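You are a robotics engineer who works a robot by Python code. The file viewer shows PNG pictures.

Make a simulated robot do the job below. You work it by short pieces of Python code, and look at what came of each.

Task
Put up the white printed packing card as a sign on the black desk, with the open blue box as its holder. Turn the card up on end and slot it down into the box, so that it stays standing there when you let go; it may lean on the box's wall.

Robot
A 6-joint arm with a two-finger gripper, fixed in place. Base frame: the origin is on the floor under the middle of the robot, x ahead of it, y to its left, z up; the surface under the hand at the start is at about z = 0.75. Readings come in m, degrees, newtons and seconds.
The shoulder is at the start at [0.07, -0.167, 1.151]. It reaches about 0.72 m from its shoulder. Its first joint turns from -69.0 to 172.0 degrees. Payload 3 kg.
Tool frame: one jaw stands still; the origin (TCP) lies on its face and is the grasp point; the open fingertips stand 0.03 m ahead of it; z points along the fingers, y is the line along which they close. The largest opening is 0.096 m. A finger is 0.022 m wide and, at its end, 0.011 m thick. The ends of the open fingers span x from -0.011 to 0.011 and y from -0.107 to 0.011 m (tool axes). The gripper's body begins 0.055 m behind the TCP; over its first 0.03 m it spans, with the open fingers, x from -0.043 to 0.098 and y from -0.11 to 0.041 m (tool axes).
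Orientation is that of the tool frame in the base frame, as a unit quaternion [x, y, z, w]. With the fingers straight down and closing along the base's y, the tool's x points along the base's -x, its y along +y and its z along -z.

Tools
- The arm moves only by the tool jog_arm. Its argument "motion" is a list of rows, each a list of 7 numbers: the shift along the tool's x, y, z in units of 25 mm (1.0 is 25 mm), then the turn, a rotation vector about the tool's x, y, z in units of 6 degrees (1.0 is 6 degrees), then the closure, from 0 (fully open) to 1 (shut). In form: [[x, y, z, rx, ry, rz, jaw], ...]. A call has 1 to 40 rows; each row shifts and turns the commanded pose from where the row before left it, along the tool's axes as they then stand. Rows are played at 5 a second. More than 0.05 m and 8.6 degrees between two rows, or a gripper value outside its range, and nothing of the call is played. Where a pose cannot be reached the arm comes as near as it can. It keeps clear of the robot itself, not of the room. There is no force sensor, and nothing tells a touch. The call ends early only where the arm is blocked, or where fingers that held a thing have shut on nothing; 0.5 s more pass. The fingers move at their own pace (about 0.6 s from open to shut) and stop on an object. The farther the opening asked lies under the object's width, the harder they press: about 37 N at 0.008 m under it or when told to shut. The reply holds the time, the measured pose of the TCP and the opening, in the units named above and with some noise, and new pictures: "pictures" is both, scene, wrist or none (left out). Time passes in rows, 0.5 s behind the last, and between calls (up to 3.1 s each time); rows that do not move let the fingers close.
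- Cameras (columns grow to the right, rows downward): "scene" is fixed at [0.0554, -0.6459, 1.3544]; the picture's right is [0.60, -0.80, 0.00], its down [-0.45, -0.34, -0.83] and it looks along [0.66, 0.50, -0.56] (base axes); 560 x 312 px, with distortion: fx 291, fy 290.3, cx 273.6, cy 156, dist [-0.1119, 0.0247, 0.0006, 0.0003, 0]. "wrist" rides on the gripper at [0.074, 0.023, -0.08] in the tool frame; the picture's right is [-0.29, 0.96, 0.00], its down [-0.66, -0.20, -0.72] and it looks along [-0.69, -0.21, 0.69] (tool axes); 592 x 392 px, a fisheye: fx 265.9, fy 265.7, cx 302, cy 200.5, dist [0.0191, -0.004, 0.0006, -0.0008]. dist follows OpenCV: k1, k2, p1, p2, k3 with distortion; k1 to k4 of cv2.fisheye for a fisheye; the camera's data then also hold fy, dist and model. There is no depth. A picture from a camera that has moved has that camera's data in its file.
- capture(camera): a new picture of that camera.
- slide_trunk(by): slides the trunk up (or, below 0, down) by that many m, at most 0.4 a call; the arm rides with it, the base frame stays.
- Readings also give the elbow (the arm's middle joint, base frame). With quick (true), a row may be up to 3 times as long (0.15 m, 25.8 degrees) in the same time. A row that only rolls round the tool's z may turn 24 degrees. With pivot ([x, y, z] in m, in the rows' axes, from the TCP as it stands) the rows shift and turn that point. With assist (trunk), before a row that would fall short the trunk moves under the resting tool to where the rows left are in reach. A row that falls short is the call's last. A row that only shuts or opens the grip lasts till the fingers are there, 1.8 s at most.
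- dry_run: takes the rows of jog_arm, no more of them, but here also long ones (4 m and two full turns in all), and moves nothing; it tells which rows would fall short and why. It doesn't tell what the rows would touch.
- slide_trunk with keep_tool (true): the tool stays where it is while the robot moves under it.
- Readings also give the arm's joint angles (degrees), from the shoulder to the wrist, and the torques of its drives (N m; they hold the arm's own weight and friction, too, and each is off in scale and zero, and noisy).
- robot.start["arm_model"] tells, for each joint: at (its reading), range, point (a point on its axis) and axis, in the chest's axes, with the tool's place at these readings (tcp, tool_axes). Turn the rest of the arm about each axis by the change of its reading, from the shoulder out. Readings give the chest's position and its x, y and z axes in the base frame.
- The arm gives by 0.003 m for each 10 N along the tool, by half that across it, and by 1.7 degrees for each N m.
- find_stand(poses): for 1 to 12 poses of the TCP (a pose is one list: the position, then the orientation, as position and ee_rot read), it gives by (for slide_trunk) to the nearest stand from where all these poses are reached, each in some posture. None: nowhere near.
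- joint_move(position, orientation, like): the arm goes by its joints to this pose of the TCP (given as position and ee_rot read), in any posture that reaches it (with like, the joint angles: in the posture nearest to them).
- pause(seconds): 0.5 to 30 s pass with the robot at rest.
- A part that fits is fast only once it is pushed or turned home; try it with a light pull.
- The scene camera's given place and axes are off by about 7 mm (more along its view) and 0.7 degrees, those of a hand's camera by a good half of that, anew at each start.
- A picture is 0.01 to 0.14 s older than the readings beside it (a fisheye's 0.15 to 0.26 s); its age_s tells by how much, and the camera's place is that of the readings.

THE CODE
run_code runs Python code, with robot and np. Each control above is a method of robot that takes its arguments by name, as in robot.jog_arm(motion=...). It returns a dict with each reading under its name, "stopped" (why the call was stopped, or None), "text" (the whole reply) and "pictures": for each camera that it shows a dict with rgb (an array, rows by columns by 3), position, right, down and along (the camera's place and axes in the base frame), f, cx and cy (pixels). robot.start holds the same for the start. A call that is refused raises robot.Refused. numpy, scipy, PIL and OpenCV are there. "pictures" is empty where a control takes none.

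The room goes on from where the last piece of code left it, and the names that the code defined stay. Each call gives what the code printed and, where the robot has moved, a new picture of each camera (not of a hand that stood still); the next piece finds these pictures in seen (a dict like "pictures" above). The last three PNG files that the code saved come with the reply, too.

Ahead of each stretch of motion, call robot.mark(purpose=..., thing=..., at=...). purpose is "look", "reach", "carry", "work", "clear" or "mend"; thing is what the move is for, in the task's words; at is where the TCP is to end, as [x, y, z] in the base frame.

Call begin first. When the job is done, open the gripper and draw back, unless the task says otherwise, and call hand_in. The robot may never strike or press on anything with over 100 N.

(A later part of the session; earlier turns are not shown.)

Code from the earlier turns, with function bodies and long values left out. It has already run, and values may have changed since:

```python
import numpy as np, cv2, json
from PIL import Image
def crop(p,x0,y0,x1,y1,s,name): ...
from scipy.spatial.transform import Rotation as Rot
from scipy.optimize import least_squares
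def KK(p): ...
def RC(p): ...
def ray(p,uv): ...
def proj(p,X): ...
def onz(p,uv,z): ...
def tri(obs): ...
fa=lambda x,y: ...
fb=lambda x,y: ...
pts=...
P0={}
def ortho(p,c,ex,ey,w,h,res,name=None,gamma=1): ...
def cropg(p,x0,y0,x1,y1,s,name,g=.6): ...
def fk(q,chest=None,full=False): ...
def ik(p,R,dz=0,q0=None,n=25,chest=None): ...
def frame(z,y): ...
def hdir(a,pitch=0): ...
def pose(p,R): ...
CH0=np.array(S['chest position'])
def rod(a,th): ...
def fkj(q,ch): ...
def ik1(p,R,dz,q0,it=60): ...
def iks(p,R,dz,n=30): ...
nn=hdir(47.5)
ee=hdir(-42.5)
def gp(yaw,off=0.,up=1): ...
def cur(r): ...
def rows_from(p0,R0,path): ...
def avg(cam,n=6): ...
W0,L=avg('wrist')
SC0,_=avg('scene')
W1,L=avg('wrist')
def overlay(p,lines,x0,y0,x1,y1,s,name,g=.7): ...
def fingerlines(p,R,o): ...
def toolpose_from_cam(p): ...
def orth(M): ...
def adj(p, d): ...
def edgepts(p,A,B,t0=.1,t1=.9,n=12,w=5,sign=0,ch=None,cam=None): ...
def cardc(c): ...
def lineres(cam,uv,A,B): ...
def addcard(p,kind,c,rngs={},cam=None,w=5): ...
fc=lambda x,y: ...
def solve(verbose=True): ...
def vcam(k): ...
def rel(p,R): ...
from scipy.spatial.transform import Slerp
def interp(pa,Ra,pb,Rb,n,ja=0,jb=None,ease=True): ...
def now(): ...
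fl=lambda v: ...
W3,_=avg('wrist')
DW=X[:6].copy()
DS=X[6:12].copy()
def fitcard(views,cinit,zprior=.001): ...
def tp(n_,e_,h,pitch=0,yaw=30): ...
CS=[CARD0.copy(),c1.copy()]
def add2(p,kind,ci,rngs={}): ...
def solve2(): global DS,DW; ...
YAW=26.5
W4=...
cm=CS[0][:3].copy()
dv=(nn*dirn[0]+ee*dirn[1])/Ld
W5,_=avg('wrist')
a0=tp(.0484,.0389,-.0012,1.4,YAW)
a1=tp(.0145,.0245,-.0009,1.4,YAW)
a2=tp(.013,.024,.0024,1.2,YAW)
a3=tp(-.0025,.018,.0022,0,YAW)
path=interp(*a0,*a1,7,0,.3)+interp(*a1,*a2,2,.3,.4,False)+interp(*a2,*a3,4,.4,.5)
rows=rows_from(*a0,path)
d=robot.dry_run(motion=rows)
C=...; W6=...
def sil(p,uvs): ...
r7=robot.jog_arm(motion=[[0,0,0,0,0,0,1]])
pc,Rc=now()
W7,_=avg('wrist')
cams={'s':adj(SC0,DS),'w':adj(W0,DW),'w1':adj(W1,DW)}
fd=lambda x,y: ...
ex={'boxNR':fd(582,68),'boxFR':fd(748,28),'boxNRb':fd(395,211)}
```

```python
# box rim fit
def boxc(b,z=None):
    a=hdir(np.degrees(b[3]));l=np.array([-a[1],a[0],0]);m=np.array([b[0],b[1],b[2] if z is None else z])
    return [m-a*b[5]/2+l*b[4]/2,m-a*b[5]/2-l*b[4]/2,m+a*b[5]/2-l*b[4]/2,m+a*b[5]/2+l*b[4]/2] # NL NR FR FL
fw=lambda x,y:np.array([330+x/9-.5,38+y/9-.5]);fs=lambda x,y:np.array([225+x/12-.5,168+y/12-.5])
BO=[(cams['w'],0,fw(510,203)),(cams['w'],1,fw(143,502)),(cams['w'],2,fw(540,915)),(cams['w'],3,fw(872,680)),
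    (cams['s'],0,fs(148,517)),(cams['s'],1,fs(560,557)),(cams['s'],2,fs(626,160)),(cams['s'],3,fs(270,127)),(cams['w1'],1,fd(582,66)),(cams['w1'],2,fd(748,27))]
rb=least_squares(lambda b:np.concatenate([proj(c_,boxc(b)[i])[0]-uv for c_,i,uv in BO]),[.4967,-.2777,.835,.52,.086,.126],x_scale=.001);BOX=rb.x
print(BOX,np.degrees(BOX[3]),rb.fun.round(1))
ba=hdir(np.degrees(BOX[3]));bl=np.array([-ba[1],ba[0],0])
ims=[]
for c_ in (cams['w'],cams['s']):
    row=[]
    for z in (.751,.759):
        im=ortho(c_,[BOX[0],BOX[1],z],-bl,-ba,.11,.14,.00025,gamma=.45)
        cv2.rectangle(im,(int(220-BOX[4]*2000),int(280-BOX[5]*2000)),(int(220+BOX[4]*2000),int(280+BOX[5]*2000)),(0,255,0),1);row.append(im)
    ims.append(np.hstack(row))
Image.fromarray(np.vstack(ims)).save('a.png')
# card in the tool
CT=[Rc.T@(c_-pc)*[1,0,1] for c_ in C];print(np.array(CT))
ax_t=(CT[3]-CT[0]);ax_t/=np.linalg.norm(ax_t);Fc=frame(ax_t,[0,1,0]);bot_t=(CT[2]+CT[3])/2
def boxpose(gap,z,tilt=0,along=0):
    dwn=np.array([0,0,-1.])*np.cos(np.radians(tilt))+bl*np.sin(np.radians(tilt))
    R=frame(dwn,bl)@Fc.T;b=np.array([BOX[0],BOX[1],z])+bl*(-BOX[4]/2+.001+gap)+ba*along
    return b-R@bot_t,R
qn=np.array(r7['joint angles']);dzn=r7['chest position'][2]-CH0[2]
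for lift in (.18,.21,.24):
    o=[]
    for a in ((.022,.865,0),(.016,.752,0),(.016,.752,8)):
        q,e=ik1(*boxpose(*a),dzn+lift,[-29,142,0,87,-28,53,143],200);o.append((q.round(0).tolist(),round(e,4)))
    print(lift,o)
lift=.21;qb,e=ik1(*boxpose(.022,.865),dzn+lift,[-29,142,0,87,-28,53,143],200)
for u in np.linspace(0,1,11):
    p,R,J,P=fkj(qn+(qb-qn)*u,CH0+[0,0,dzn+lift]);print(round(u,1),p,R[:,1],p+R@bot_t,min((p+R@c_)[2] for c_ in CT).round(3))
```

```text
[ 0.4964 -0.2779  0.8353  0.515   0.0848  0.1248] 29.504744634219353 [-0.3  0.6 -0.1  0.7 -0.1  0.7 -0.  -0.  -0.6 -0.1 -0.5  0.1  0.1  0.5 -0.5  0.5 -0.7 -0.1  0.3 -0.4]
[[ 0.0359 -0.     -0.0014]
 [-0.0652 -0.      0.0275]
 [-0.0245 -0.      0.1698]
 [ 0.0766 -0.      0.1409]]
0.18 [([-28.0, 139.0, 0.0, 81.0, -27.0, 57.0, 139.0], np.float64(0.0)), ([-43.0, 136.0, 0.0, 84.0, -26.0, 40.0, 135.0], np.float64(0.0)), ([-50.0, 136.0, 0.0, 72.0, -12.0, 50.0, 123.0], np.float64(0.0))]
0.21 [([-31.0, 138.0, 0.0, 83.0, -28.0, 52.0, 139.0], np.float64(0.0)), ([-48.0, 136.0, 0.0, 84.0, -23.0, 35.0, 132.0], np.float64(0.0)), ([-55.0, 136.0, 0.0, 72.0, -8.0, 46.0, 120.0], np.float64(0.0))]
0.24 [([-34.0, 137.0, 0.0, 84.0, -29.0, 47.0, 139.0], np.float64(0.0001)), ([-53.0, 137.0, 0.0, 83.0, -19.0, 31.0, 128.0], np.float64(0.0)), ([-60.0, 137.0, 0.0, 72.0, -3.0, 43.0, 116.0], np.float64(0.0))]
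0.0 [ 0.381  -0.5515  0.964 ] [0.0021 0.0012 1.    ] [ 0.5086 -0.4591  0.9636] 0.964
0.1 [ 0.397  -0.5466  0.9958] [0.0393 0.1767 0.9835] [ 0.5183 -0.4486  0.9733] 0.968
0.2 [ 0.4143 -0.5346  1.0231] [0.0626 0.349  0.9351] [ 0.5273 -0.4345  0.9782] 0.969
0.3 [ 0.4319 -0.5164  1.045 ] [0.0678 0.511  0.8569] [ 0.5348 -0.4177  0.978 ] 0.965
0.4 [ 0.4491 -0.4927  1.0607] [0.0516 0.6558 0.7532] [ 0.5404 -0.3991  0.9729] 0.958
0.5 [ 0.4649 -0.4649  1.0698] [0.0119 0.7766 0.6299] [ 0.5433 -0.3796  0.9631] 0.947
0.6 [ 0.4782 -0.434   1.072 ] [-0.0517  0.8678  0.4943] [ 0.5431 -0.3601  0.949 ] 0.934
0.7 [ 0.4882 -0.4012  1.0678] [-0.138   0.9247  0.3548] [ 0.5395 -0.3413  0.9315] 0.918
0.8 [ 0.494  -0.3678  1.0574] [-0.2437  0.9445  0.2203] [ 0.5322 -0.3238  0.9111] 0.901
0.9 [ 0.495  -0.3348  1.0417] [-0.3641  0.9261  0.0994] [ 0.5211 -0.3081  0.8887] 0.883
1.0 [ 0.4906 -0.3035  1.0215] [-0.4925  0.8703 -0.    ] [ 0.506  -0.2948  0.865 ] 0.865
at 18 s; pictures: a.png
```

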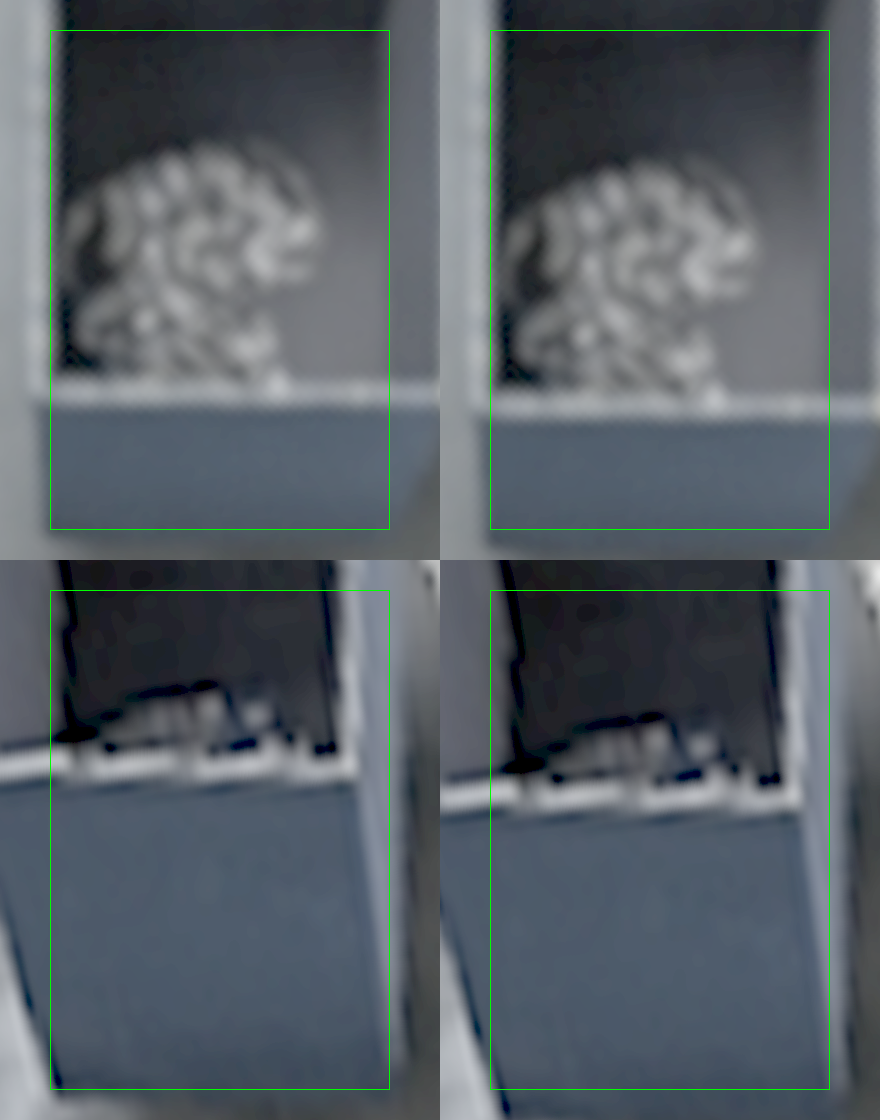

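```python
pB,RB=boxpose(.014,.752,4)
robot.mark(purpose='carry',thing='white printed packing card',at=fl(pB))
r8=robot.slide_trunk(by=0.21);print(r8['text']);pc,Rc=now()
W8,_=avg('wrist');SC8,_=avg('scene');Cn=[pc+Rc@c_ for c_ in CT];B=boxc(BOX)
overlay(adj(W8,DW),[(Cn+[Cn[0]],(0,255,0)),(B+[B[0]],(255,0,0))],50,0,400,260,3,'a.png',.7)
overlay(adj(SC8,DS),[(Cn+[Cn[0]],(0,255,0)),(B+[B[0]],(255,0,0))],220,150,400,312,6,'b.png',.7)
```

```text
time_s: 20.5
position: [0.3808, -0.554, 0.9597]
ee_rot: [0.374, 0.602, 0.6, 0.371]
opening: 0.0009
joint angles: [-5.5, 65.0, 0.0, 34.2, -6.6, 82.1, 156.1]
joint torques: [3.67, 13.43, -0.05, 1.66, 0.97, 0.34, 0.12]
elbow: [0.0871, -0.4035, 1.0177]
trunk travel left (down, up): [-0.711, 0.229]
chest position: [-0.0006, -0.0047, 1.1331]
chest axes: [[1.0, 0.0, 0.0], [0.0, 1.0, 0.0033], [0.0, -0.0033, 1.0]]
at 20 s; pictures: scene, wrist, a.png, b.png
```

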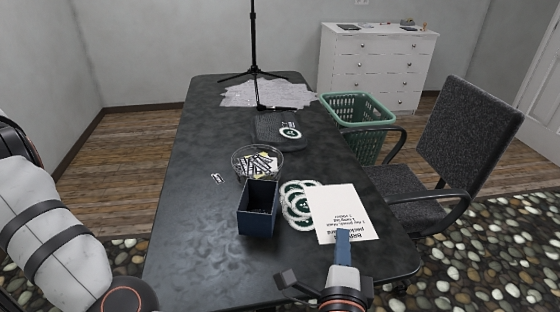

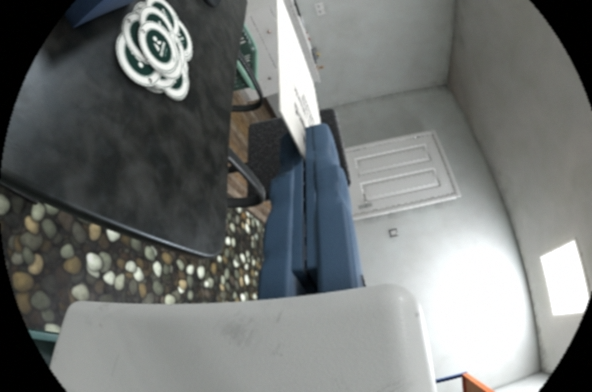

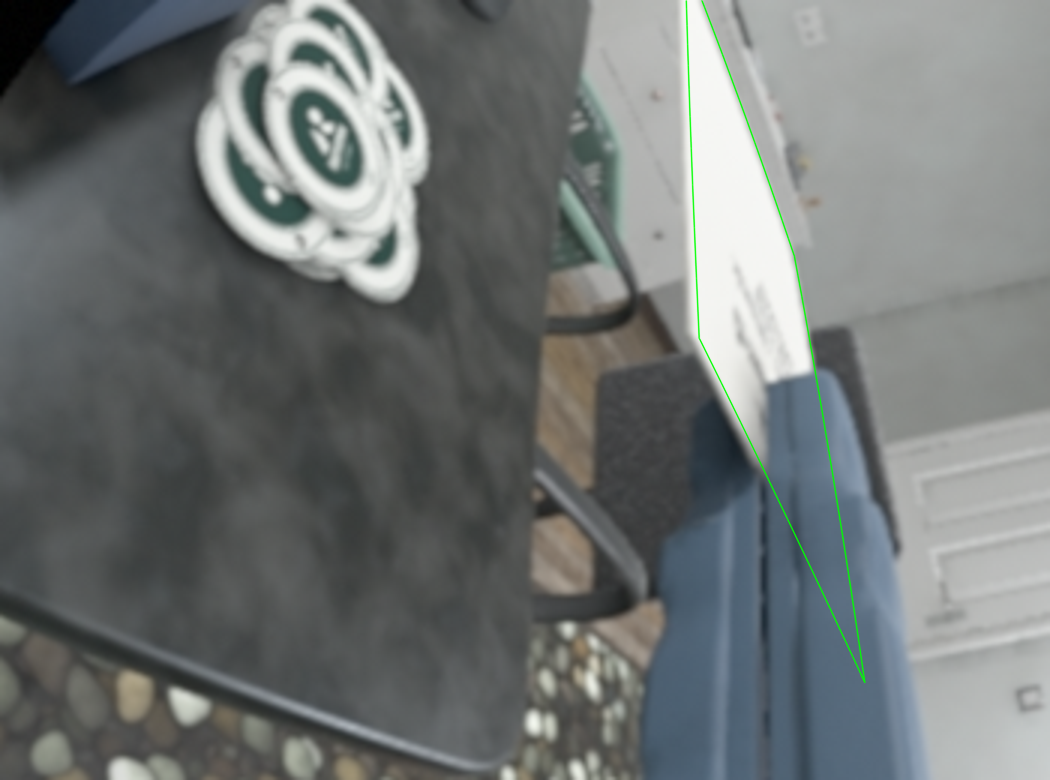

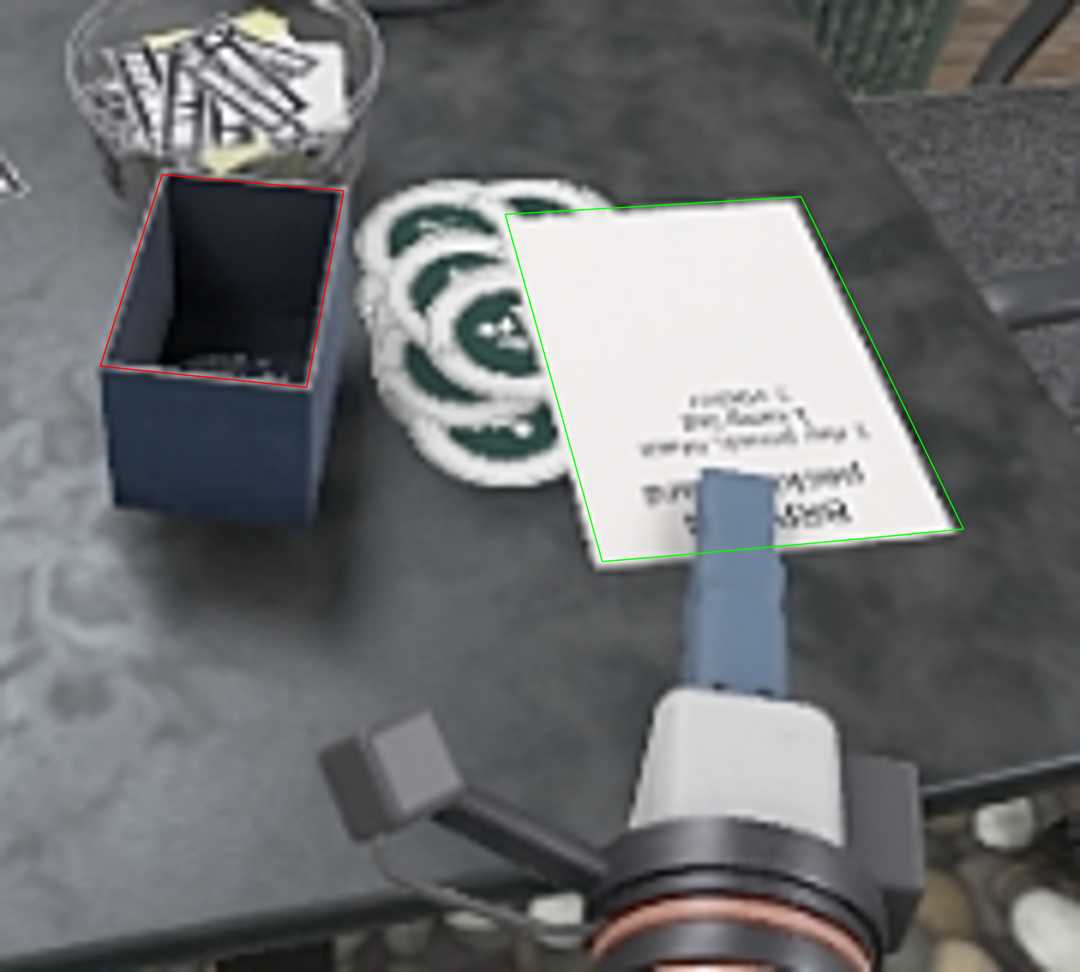

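```python
pH,RH=boxpose(.022,.868,0)
dzn=r8['chest position'][2]-CH0[2]
qb,e=ik1(pH,RH,dzn,[-29,142,0,87,-28,53,143],200);print(qb,e)
r9=robot.joint_move(position=fl(pH),orientation=pose(pH,RH)[3:],like=fl(qb));print(r9['text']);pc,Rc=now();print(pc-pH,np.degrees(Rot.from_matrix(Rc@RH.T).as_rotvec()))
def look(n1='a.png',n2='b.png'):
    global pc,Rc
    pc,Rc=now();Wn,_=avg('wrist');Sn,_=avg('scene');Cn=[pc+Rc@c_ for c_ in CT];B=boxc(BOX);Bb=boxc(BOX,.750)
    Ls=[(Cn+[Cn[0]],(0,255,0)),(B+[B[0]],(255,0,0))]
    overlay(adj(Wn,DW),Ls,170,0,450,200,4,n1,.6)
    overlay(adj(Sn,DS),Ls,200,80,340,250,6,n2,.7)
    for c_ in Cn:
        d=c_-[BOX[0],BOX[1],0];print('along %.4f gap %.4f z %.4f'%(d@ba,d@bl+BOX[4]/2-.001,d[2]))
    return Wn,Sn
W9,SC9=look()
```

```text
[-30.2463 137.7482   0.      82.7021 -28.3437  52.6243 139.1467] 1.5896627615558067e-05
Traceback (most recent call last):
  File "code27", line 5, in <module>
    r9=robot.joint_move(position=fl(pH),orientation=pose(pH,RH)[3:],like=fl(qb));print(r9['text']);pc,Rc=now();print(pc-pH,np.degrees(Rot.from_matrix(Rc@RH.T).as_rotvec()))
Refused: it found no way there; nothing moved
at 20 s; pictures: scene, wrist
```

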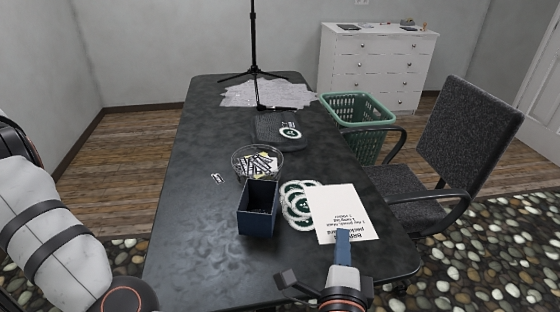

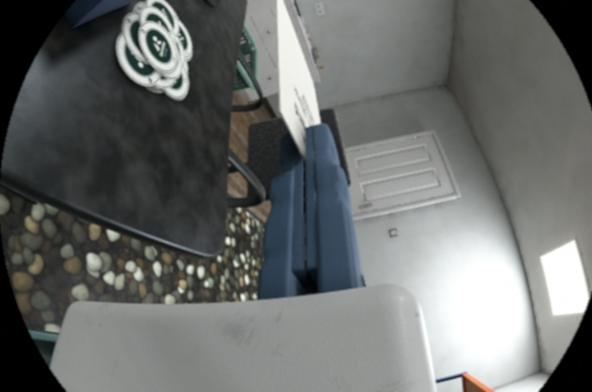

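```python
pc,Rc=now();qn=np.array(r8['joint angles'])
print(robot.find_stand(poses=[pose(pH,RH)])['text'],robot.find_stand(poses=[pose(pH,RH),pose(pB,RB)])['text'])
print(robot.dry_run(motion=rows_from(pc,Rc,[(pH,RH,1)]))['text'])
ch=CH0+[0,0,dzn];pm,Rm=fkj(qn,ch)[:2]
def jpath(qa,qb,n):
    out=[]
    for i in range(1,n+1):
        u=i/n;s_=.5*u+.5*(3*u*u-2*u**3);p,R=fkj(qa+(qb-qa)*s_,ch)[:2];out.append((p+(pc-pm)*(1-s_),orth(R),1))
    return out
print(robot.dry_run(motion=rows_from(pc,Rc,jpath(qn,qb,24)))['text'])
for dz in (dzn,dzn+.1,dzn+.2): print(dz,[q.round(0).tolist() for q in iks(pH,RH,dz,60)])
```

```text
by: 0.0 by: 0.0
would fall short: row 1 (row 1: the arm can't take that pose from this posture; short by 0.23 m and 92.0 degrees; another posture of the arm reaches the last pose; with assist the robot looks for a place from which the rows are in reach)
would fall short: row 7 (row 7: the arm can't take that pose from this posture; short by 0.008 m and 3.0 degrees; another posture of the arm reaches the last pose; with assist the robot looks for a place from which the rows are in reach)
-0.019400000000000084 [[-30.0, 138.0, 0.0, 83.0, -28.0, 53.0, 139.0]]
0.08059999999999992 [[-44.0, 136.0, 0.0, 85.0, -26.0, 37.0, 135.0], [36.0, 41.0, 0.0, 81.0, -133.0, 106.0, 148.0]]
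0.18059999999999993 [[-63.0, 139.0, 0.0, 83.0, -7.0, 22.0, 119.0], [24.0, 22.0, 0.0, 92.0, 30.0, -102.0, -26.0], [26.0, 38.0, 0.0, 75.0, -136.0, 91.0, 142.0]]
at 20 s; pictures: scene, wrist
```

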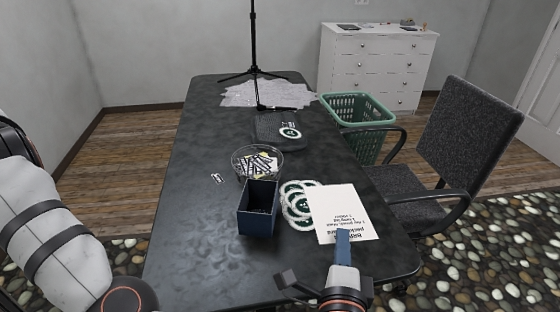

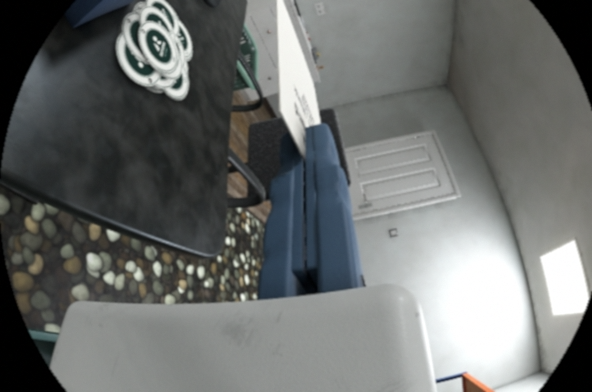

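```python
def look(n1='a.png',n2='b.png'):
    global pc,Rc
    pc,Rc=now();Wn,_=avg('wrist');Sn,_=avg('scene');Cn=[pc+Rc@c_ for c_ in CT];B=boxc(BOX);Bb=boxc(BOX,.750)
    Ls=[(Cn+[Cn[0]],(0,255,0)),(B+[B[0]],(255,0,0))]
    overlay(adj(Wn,DW),Ls,170,0,450,200,4,n1,.6)
    overlay(adj(Sn,DS),Ls,200,80,340,250,6,n2,.7)
    for c_ in Cn:
        d=c_-[BOX[0],BOX[1],0];print('along %.4f gap %.4f z %.4f'%(d@ba,d@bl+BOX[4]/2-.001,d[2]))
    return Wn,Sn
pH,RH=boxpose(.022,.91,0)
qb,e=ik1(pH,RH,dzn,[-29,142,0,87,-28,53,143],200);print(qb,e)
try:
    r9=robot.joint_move(position=fl(pH),orientation=pose(pH,RH)[3:],like=fl(qb));print(r9['text'])
    W9,SC9=look();print(pc-pH,np.degrees(Rot.from_matrix(Rc@RH.T).as_rotvec()))
except robot.Refused as ex_:
    print('refused',ex_)
    for up in (.08,.11,.14,.17):
        pH,RH=boxpose(.022,.865,0)
        qc,e=ik1(pH,RH,dzn+up,[26,38,0,75,-136,91,142],200)
        path=jpath(qn,qc,24);path.append((pB-[0,0,up],RB,1))
        print(up,qc.round(0),e,robot.dry_run(motion=rows_from(pc,Rc,path))['text'])
```

```text
[-26.4235 139.8172   0.      79.653  -26.5237  59.1781 138.8616] 1.9843638784259183e-08
refused it found no way there; nothing moved
0.08 [  38.   42.    0.   81. -132.  109.  148.] 3.5305716363499006e-06 every row is in reach
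0.11 [  34.   41.    0.   81. -133.  104.  147.] 3.190316747292256e-07 every row is in reach
0.14 [  31.   40.    0.   80. -133.  100.  146.] 8.915837070727362e-05 every row is in reach
0.17 [  28.   39.    0.   78. -134.   95.  144.] 3.790328683969539e-06 every row is in reach
at 20 s; pictures: scene, wrist
```

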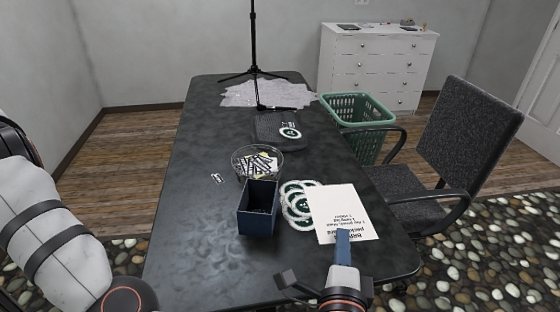

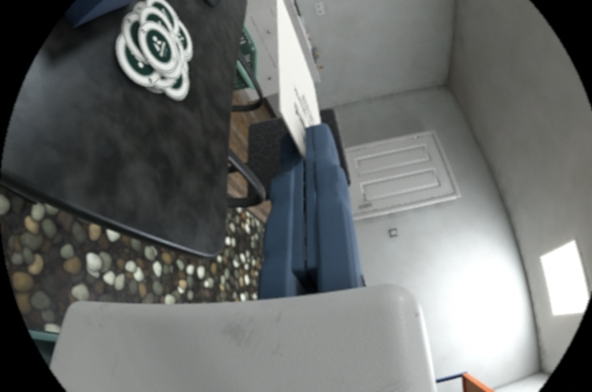

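```python
pH,RH=boxpose(.022,.862,0)
def mixpath(qa,qb,n,ch,pc,Rc,pE,RE):
    out=[];sl=Slerp([0,1],Rot.from_matrix([Rc,RE]))
    w=lambda q:fkj(q,ch)[3][4]
    b0=pc-.19*Rc[:,2]-w(qa);b1=pE-.19*RE[:,2]-w(qb)
    for i in range(1,n+1):
        u=i/n;s_=.5*u+.5*(3*u*u-2*u**3);R=sl(s_).as_matrix()
        out.append((w(qa+(qb-qa)*s_)+b0+(b1-b0)*s_+.19*R[:,2],R,1))
    return out
for up in (.10,):
    qc,e=ik1(pH,RH,dzn+up,[26,38,0,75,-136,91,142],200)
    for nm,path in (('straight',interp(pc,Rc,pH-[0,0,up],RH,22,1)),('mix',mixpath(qn,qc,22,ch,pc,Rc,pH-[0,0,up],RH)),('joint',jpath(qn,qc,22))):
        print(nm,robot.dry_run(motion=rows_from(pc,Rc,path+[(pB-[0,0,up],RB,1)]))['text'])
        q=qn
        for i,(p,R,_) in enumerate(path):
            q,e=ik1(p-(pc-pm),R,dzn,q,100)
            if i%2: print('  ',p+[0,0,up],q.round(0),round(e,4),(min((p+R@c_)[2] for c_ in CT)+up).round(3))
```

```text
straight every row is in reach
   [ 0.3869 -0.5403  1.0576] [ -6.  66.   0.  37. -10.  82. 153.] 0.0 1.044
   [ 0.3954 -0.5208  1.0544] [ -8.  68.   0.  41. -13.  80. 149.] 0.0 1.021
   [ 0.4057 -0.4974  1.0505] [-10.  71.   0.  47. -18.  77. 146.] 0.0 0.995
   [ 0.4172 -0.4712  1.0462] [-11.  73.   0.  53. -25.  74. 143.] 0.0 0.965
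   [ 0.4294 -0.4433  1.0416] [ -6.  74.   0.  58. -39.  72. 144.] 0.0001 0.937
   [ 0.4419 -0.4148  1.0369] [  4.  71.   0.  63. -59.  75. 149.] 0.0 0.911
   [ 0.4541 -0.3869  1.0323] [ 14.  65.   0.  67. -79.  80. 152.] 0.0 0.89
   [ 0.4656 -0.3607  1.0279] [ 23.  59.   0.  72. -97.  88. 154.] 0.0 0.876
   [ 0.4758 -0.3373  1.0241] [  29.   52.    0.   76. -112.   95.  153.] 0.0 0.867
   [ 0.4843 -0.3179  1.0209] [  33.   46.    0.   79. -124.  101.  151.] 0.0 0.863
   [ 0.4906 -0.3035  1.0185] [  36.   41.    0.   81. -133.  106.  148.] 0.0 0.862
mix every row is in reach
   [ 0.3977 -0.5311  1.0467] [ -3.  64.   0.  37. -14.  80. 153.] 0.0 1.033
   [ 0.419  -0.4997  1.0304] [ -0.  62.   0.  41. -23.  77. 150.] 0.0 0.997
   [ 0.4413 -0.463   1.0136] [  4.  60.   0.  45. -35.  74. 149.] 0.0 0.958
   [ 0.4616 -0.4246  0.9988] [  8.  57.   0.  50. -50.  72. 149.] 0.0 0.918
   [ 0.4773 -0.3881  0.9881] [ 12.  55.   0.  55. -66.  72. 151.] 0.0 0.883
   [ 0.4876 -0.357   0.9826] [ 17.  53.   0.  61. -81.  75. 153.] 0.0 0.857
   [ 0.4927 -0.3332  0.9828] [ 22.  50.   0.  66. -96.  80. 155.] 0.0 0.841
   [ 0.4941 -0.3174  0.9881] [  26.   47.    0.   71. -109.   87.  155.] 0.0 0.836
   [ 0.4934 -0.3084  0.9973] [  30.   45.    0.   75. -119.   94.  154.] 0.0 0.84
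   [ 0.492  -0.3045  1.0083] [  33.   42.    0.   79. -127.  101.  151.] 0.0 0.851
   [ 0.4906 -0.3035  1.0185] [  36.   41.    0.   81. -133.  106.  148.] 0.0 0.862
joint every row is in reach
   [ 0.3927 -0.5225  1.0501] [ -3.  64.   0.  37. -14.  83. 156.] 0.0 1.042
   [ 0.4052 -0.4801  1.0387] [ -0.  62.   0.  41. -23.  85. 155.] 0.0 1.019
   [ 0.4154 -0.4323  1.0268] [  3.  60.   0.  45. -35.  87. 154.] 0.0 0.991
   [ 0.4221 -0.3855  1.0152] [  8.  57.   0.  50. -48.  89. 153.] 0.0 0.959
   [ 0.4266 -0.3454  1.0042] [ 12.  55.   0.  56. -62.  92. 153.] 0.0 0.924
   [ 0.4317 -0.3163  0.9948] [ 17.  52.   0.  61. -77.  95. 152.] 0.0 0.89
   [ 0.4401 -0.2993  0.9893] [ 22.  49.   0.  66. -91.  97. 151.] 0.0 0.862
   [ 0.4522 -0.293   0.9895] [  26.   46.    0.   71. -104.  100.  150.] 0.0 0.846
   [ 0.4665 -0.2939  0.9959] [  30.   44.    0.   75. -116.  102.  149.] 0.0 0.844
   [ 0.4801 -0.2985  1.0068] [  33.   42.    0.   79. -126.  104.  148.] 0.0 0.851
   [ 0.4906 -0.3035  1.0185] [  36.   41.    0.   81. -133.  106.  148.] 0.0 0.862
at 20 s; pictures: scene, wrist
```

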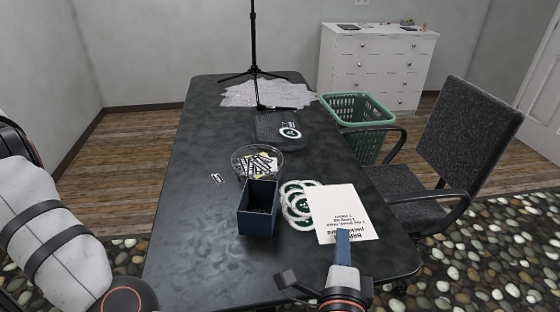

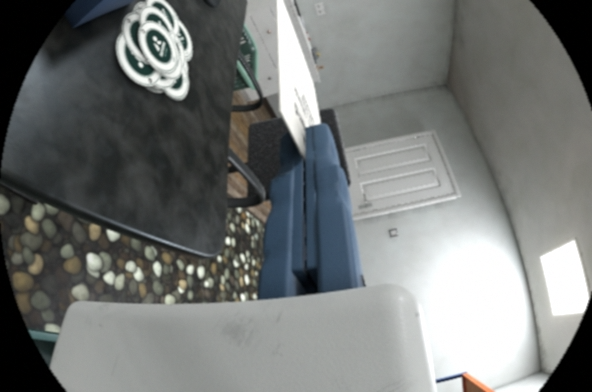

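```python
robot.mark(purpose='carry',thing='white printed packing card',at=fl(pB))
r9=robot.slide_trunk(by=0.115);pc,Rc=now()
pH,RH=boxpose(.022,.864,0)
rows=rows_from(pc,Rc,interp(pc,Rc,pH,RH,22,1));d=robot.dry_run(motion=rows);print(d['text'])
if 'fall short' not in d['text']:
    r10=robot.jog_arm(motion=rows);print(r10['text'])
    W10,SC10=look();print(pc-pH,np.degrees(Rot.from_matrix(Rc@RH.T).as_rotvec()))
```

```text
every row is in reach
time_s: 27.4
position: [0.491, -0.3023, 1.0221]
ee_rot: [-0.254, 0.957, 0.033, 0.134]
opening: 0.0009
joint angles: [33.8, 40.7, 0.0, 81.3, -133.3, 103.7, 147.2]
joint torques: [10.76, 5.8, 0.02, 4.2, 0.75, -0.35, -0.02]
elbow: [0.2033, -0.3385, 1.0997]
joints allow a turn about the tool's z of: [20.0, -320.0]
trunk travel left (down, up): [-0.826, 0.114]
chest position: [0.0012, -0.0025, 1.2488]
chest axes: [[1.0, 0.0, -0.0008], [0.0, 1.0, 0.0024], [0.0008, -0.0024, 1.0]]
along -0.0513 gap 0.0223 z 1.0132
along 0.0538 gap 0.0228 z 1.0132
along 0.0537 gap 0.0223 z 0.8652
along -0.0514 gap 0.0218 z 0.8652
[0.0008 0.0011 0.0012] [-0.1996 -0.0731  0.2682]
at 27 s; pictures: scene, wrist, a.png, b.png
```

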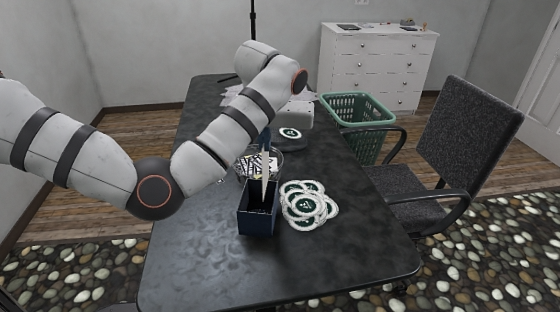

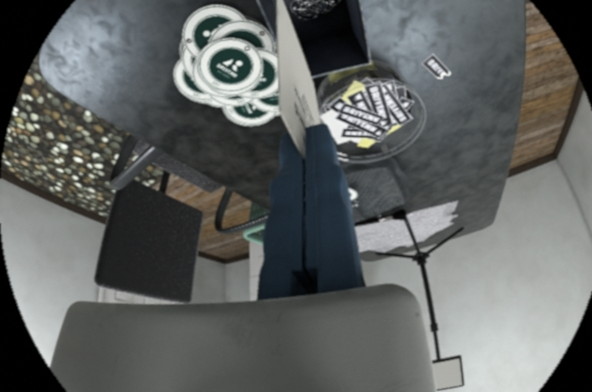

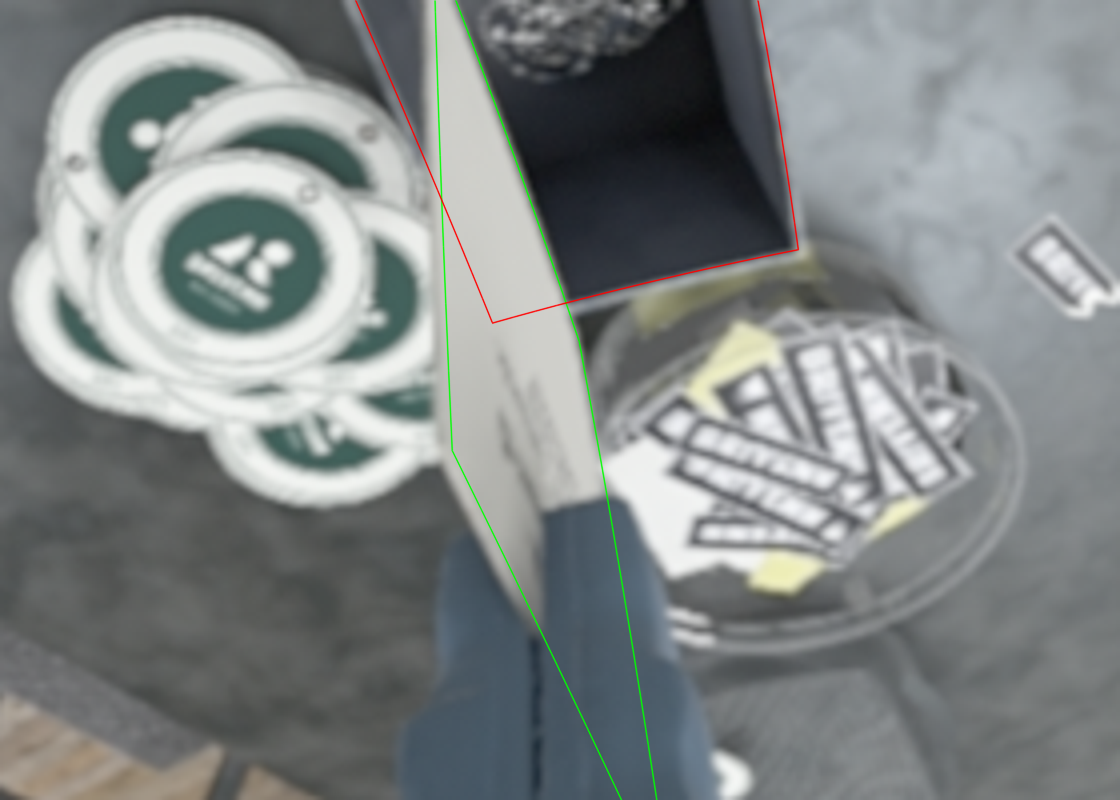

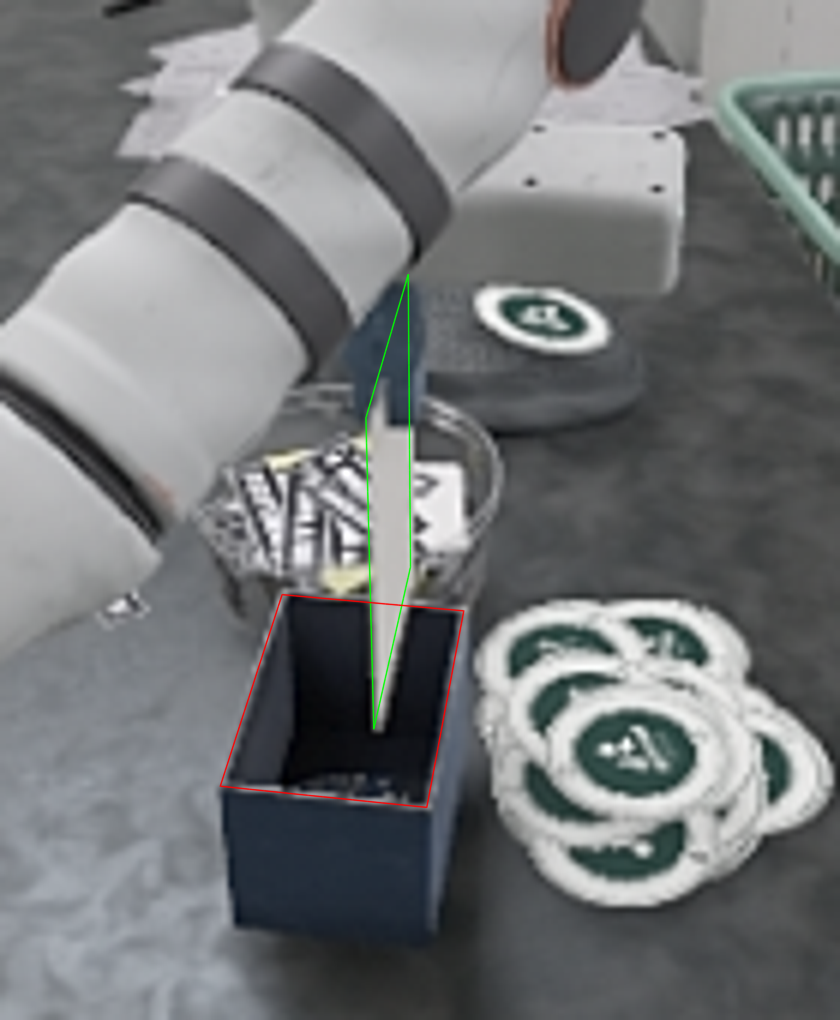

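```python
pM,RM=boxpose(.0145,.768,5)
pB,RB=boxpose(.0145,.7505,6)
robot.mark(purpose='carry',thing='white printed packing card',at=fl(pB))
rows=rows_from(pH,RH,interp(pH,RH,pM,RM,10,1));d=robot.dry_run(motion=rows);print(d['text'])
if 'fall short' not in d['text']:
    r11=robot.jog_arm(motion=rows);print(r11['text'])
    W11,SC11=look();print(pc-pM)
    row=[]
    for p_ in (W10,W11):
        im=ortho(adj(p_,DW),[BOX[0],BOX[1],.755],-bl,-ba,.11,.14,.0002,gamma=.45)
        cv2.rectangle(im,(int(275-BOX[4]*2500),int(350-BOX[5]*2500)),(int(275+BOX[4]*2500),int(350+BOX[5]*2500)),(0,255,0),1)
        im[::4,int(275+(BOX[4]/2-.0155)*5000)]=(255,0,0);row.append(im)
    Image.fromarray(np.hstack(row)).save('c.png')
```

```text
every row is in reach
time_s: 29.7
position: [0.5028, -0.3208, 0.9263]
ee_rot: [-0.245, 0.958, 0.076, 0.124]
opening: 0.0009
joint angles: [31.1, 36.7, 0.0, 62.1, -134.2, 89.7, 135.8]
joint torques: [10.33, 5.87, -0.03, 5.28, 0.82, -0.32, 0.05]
elbow: [0.2004, -0.3214, 1.0855]
joints allow a turn about the tool's z of: [30.0, -300.0]
trunk travel left (down, up): [-0.826, 0.114]
chest position: [0.0014, -0.0025, 1.2488]
chest axes: [[1.0, 0.0, -0.0009], [0.0, 1.0, 0.0024], [0.0009, -0.0024, 1.0]]
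along -0.0509 gap 0.0024 z 0.9158
along 0.0542 gap 0.0024 z 0.9158
along 0.0542 gap 0.0150 z 0.7683
along -0.0509 gap 0.0150 z 0.7683
[0.0011 0.0015 0.0003]
at 30 s; pictures: scene, wrist, a.png, b.png, c.png
```

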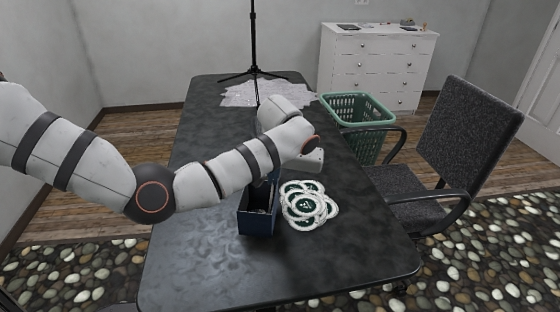

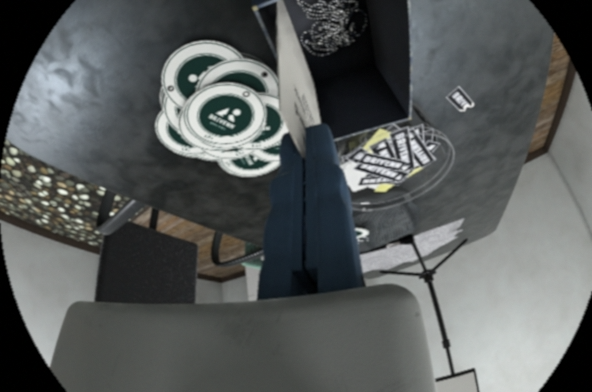

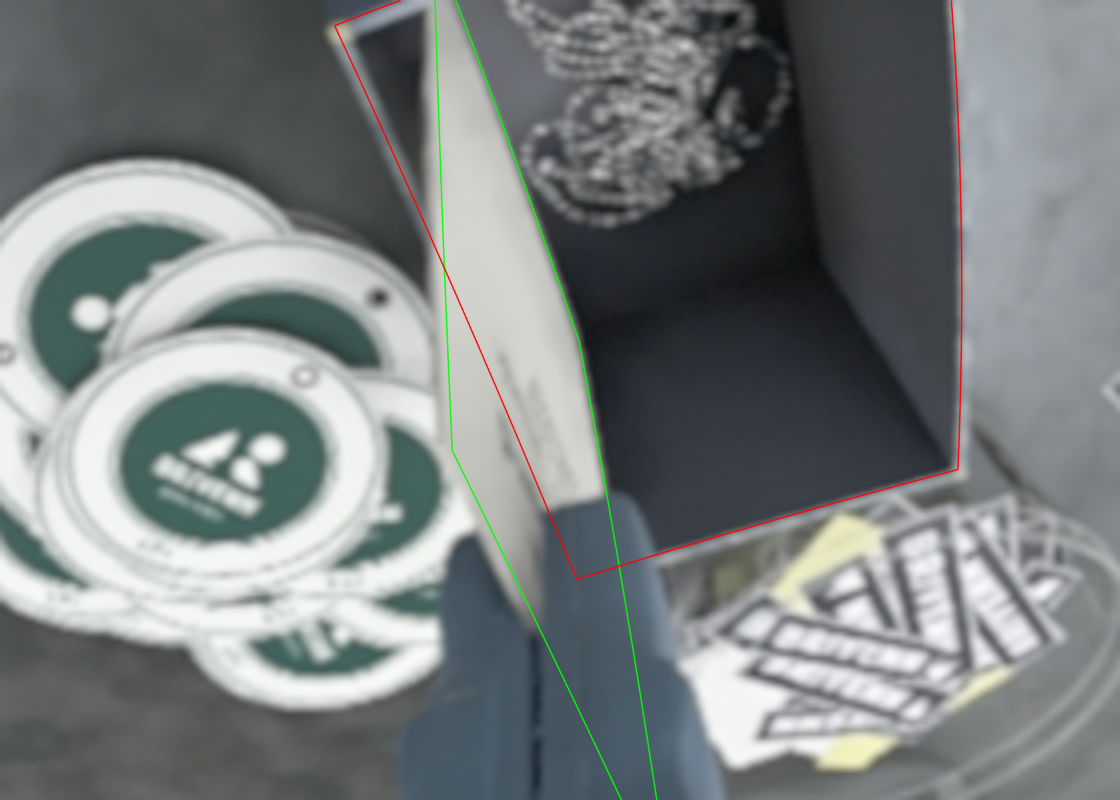

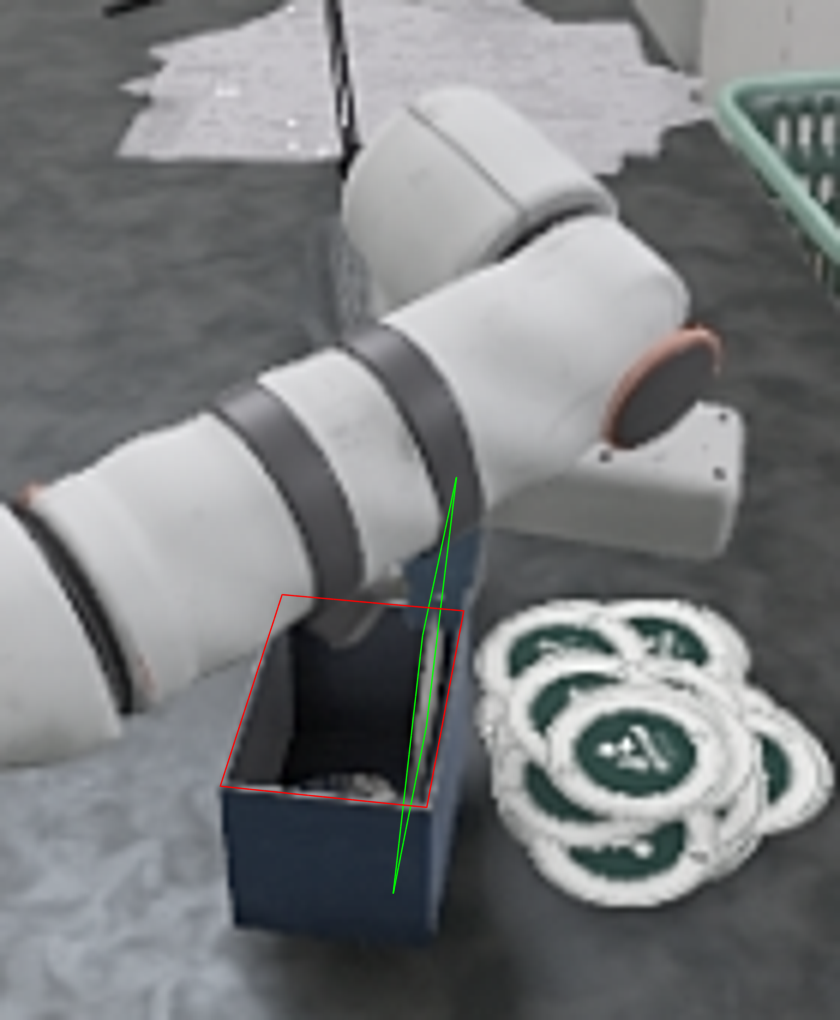

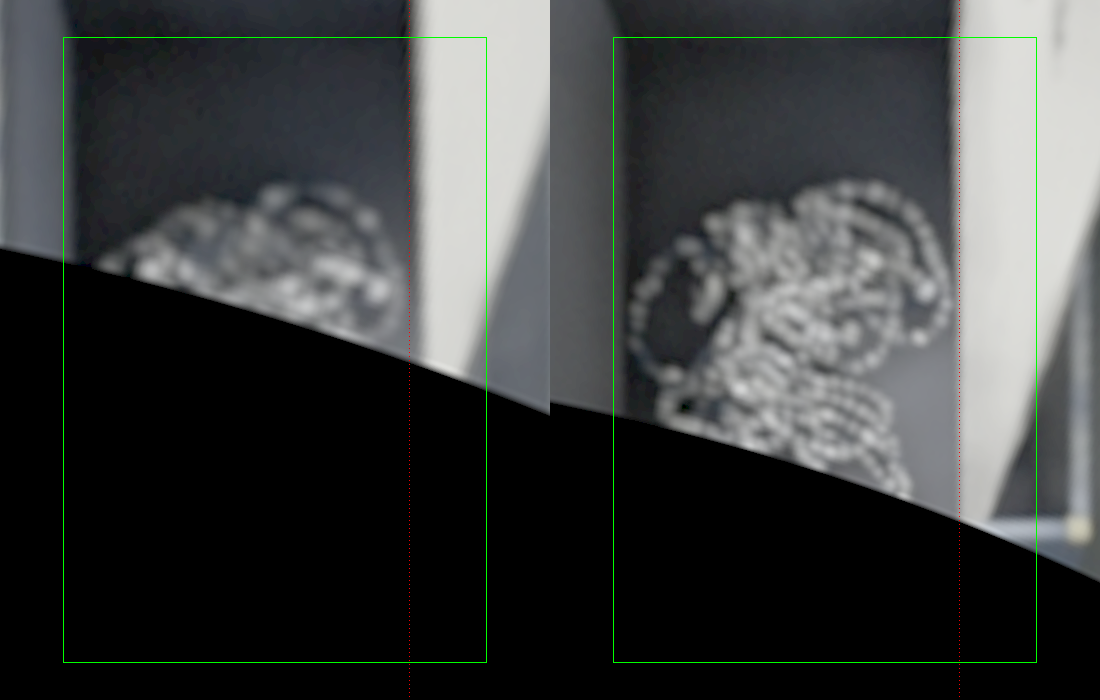

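```python
pB,RB=boxpose(.013,.7502,6)
robot.mark(purpose='carry',thing='white printed packing card',at=fl(pB))
r12=robot.jog_arm(motion=rows_from(pM,RM,interp(pM,RM,pB,RB,4,1)));print(r12['text'])
W12,SC12=look();print(pc-pB)
Image.fromarray(np.clip(128+2*(W12['rgb']-W11['rgb']).mean(2),0,255).astype(np.uint8)[:200,240:380]).resize((700,1000),Image.BICUBIC).save('c.png')
```

```text
time_s: 30.9
position: [0.5041, -0.3253, 0.9083]
ee_rot: [-0.245, 0.958, 0.081, 0.123]
opening: 0.0009
joint angles: [31.7, 35.7, 0.0, 57.5, -134.7, 87.2, 133.2]
joint torques: [10.14, 5.88, 0.0, 4.99, 0.76, -0.26, 0.03]
elbow: [0.2056, -0.3207, 1.0808]
joints allow a turn about the tool's z of: [40.0, -300.0]
trunk travel left (down, up): [-0.826, 0.114]
chest position: [0.0008, -0.0023, 1.2488]
chest axes: [[1.0, 0.0, -0.0004], [0.0, 1.0, 0.0022], [0.0004, -0.0022, 1.0]]
along -0.0525 gap -0.0022 z 0.8995
along 0.0526 gap -0.0023 z 0.8996
along 0.0528 gap 0.0122 z 0.7524
along -0.0523 gap 0.0123 z 0.7522
[-0.0001  0.0003  0.0022]
at 31 s; pictures: scene, wrist, a.png, b.png, c.png
```

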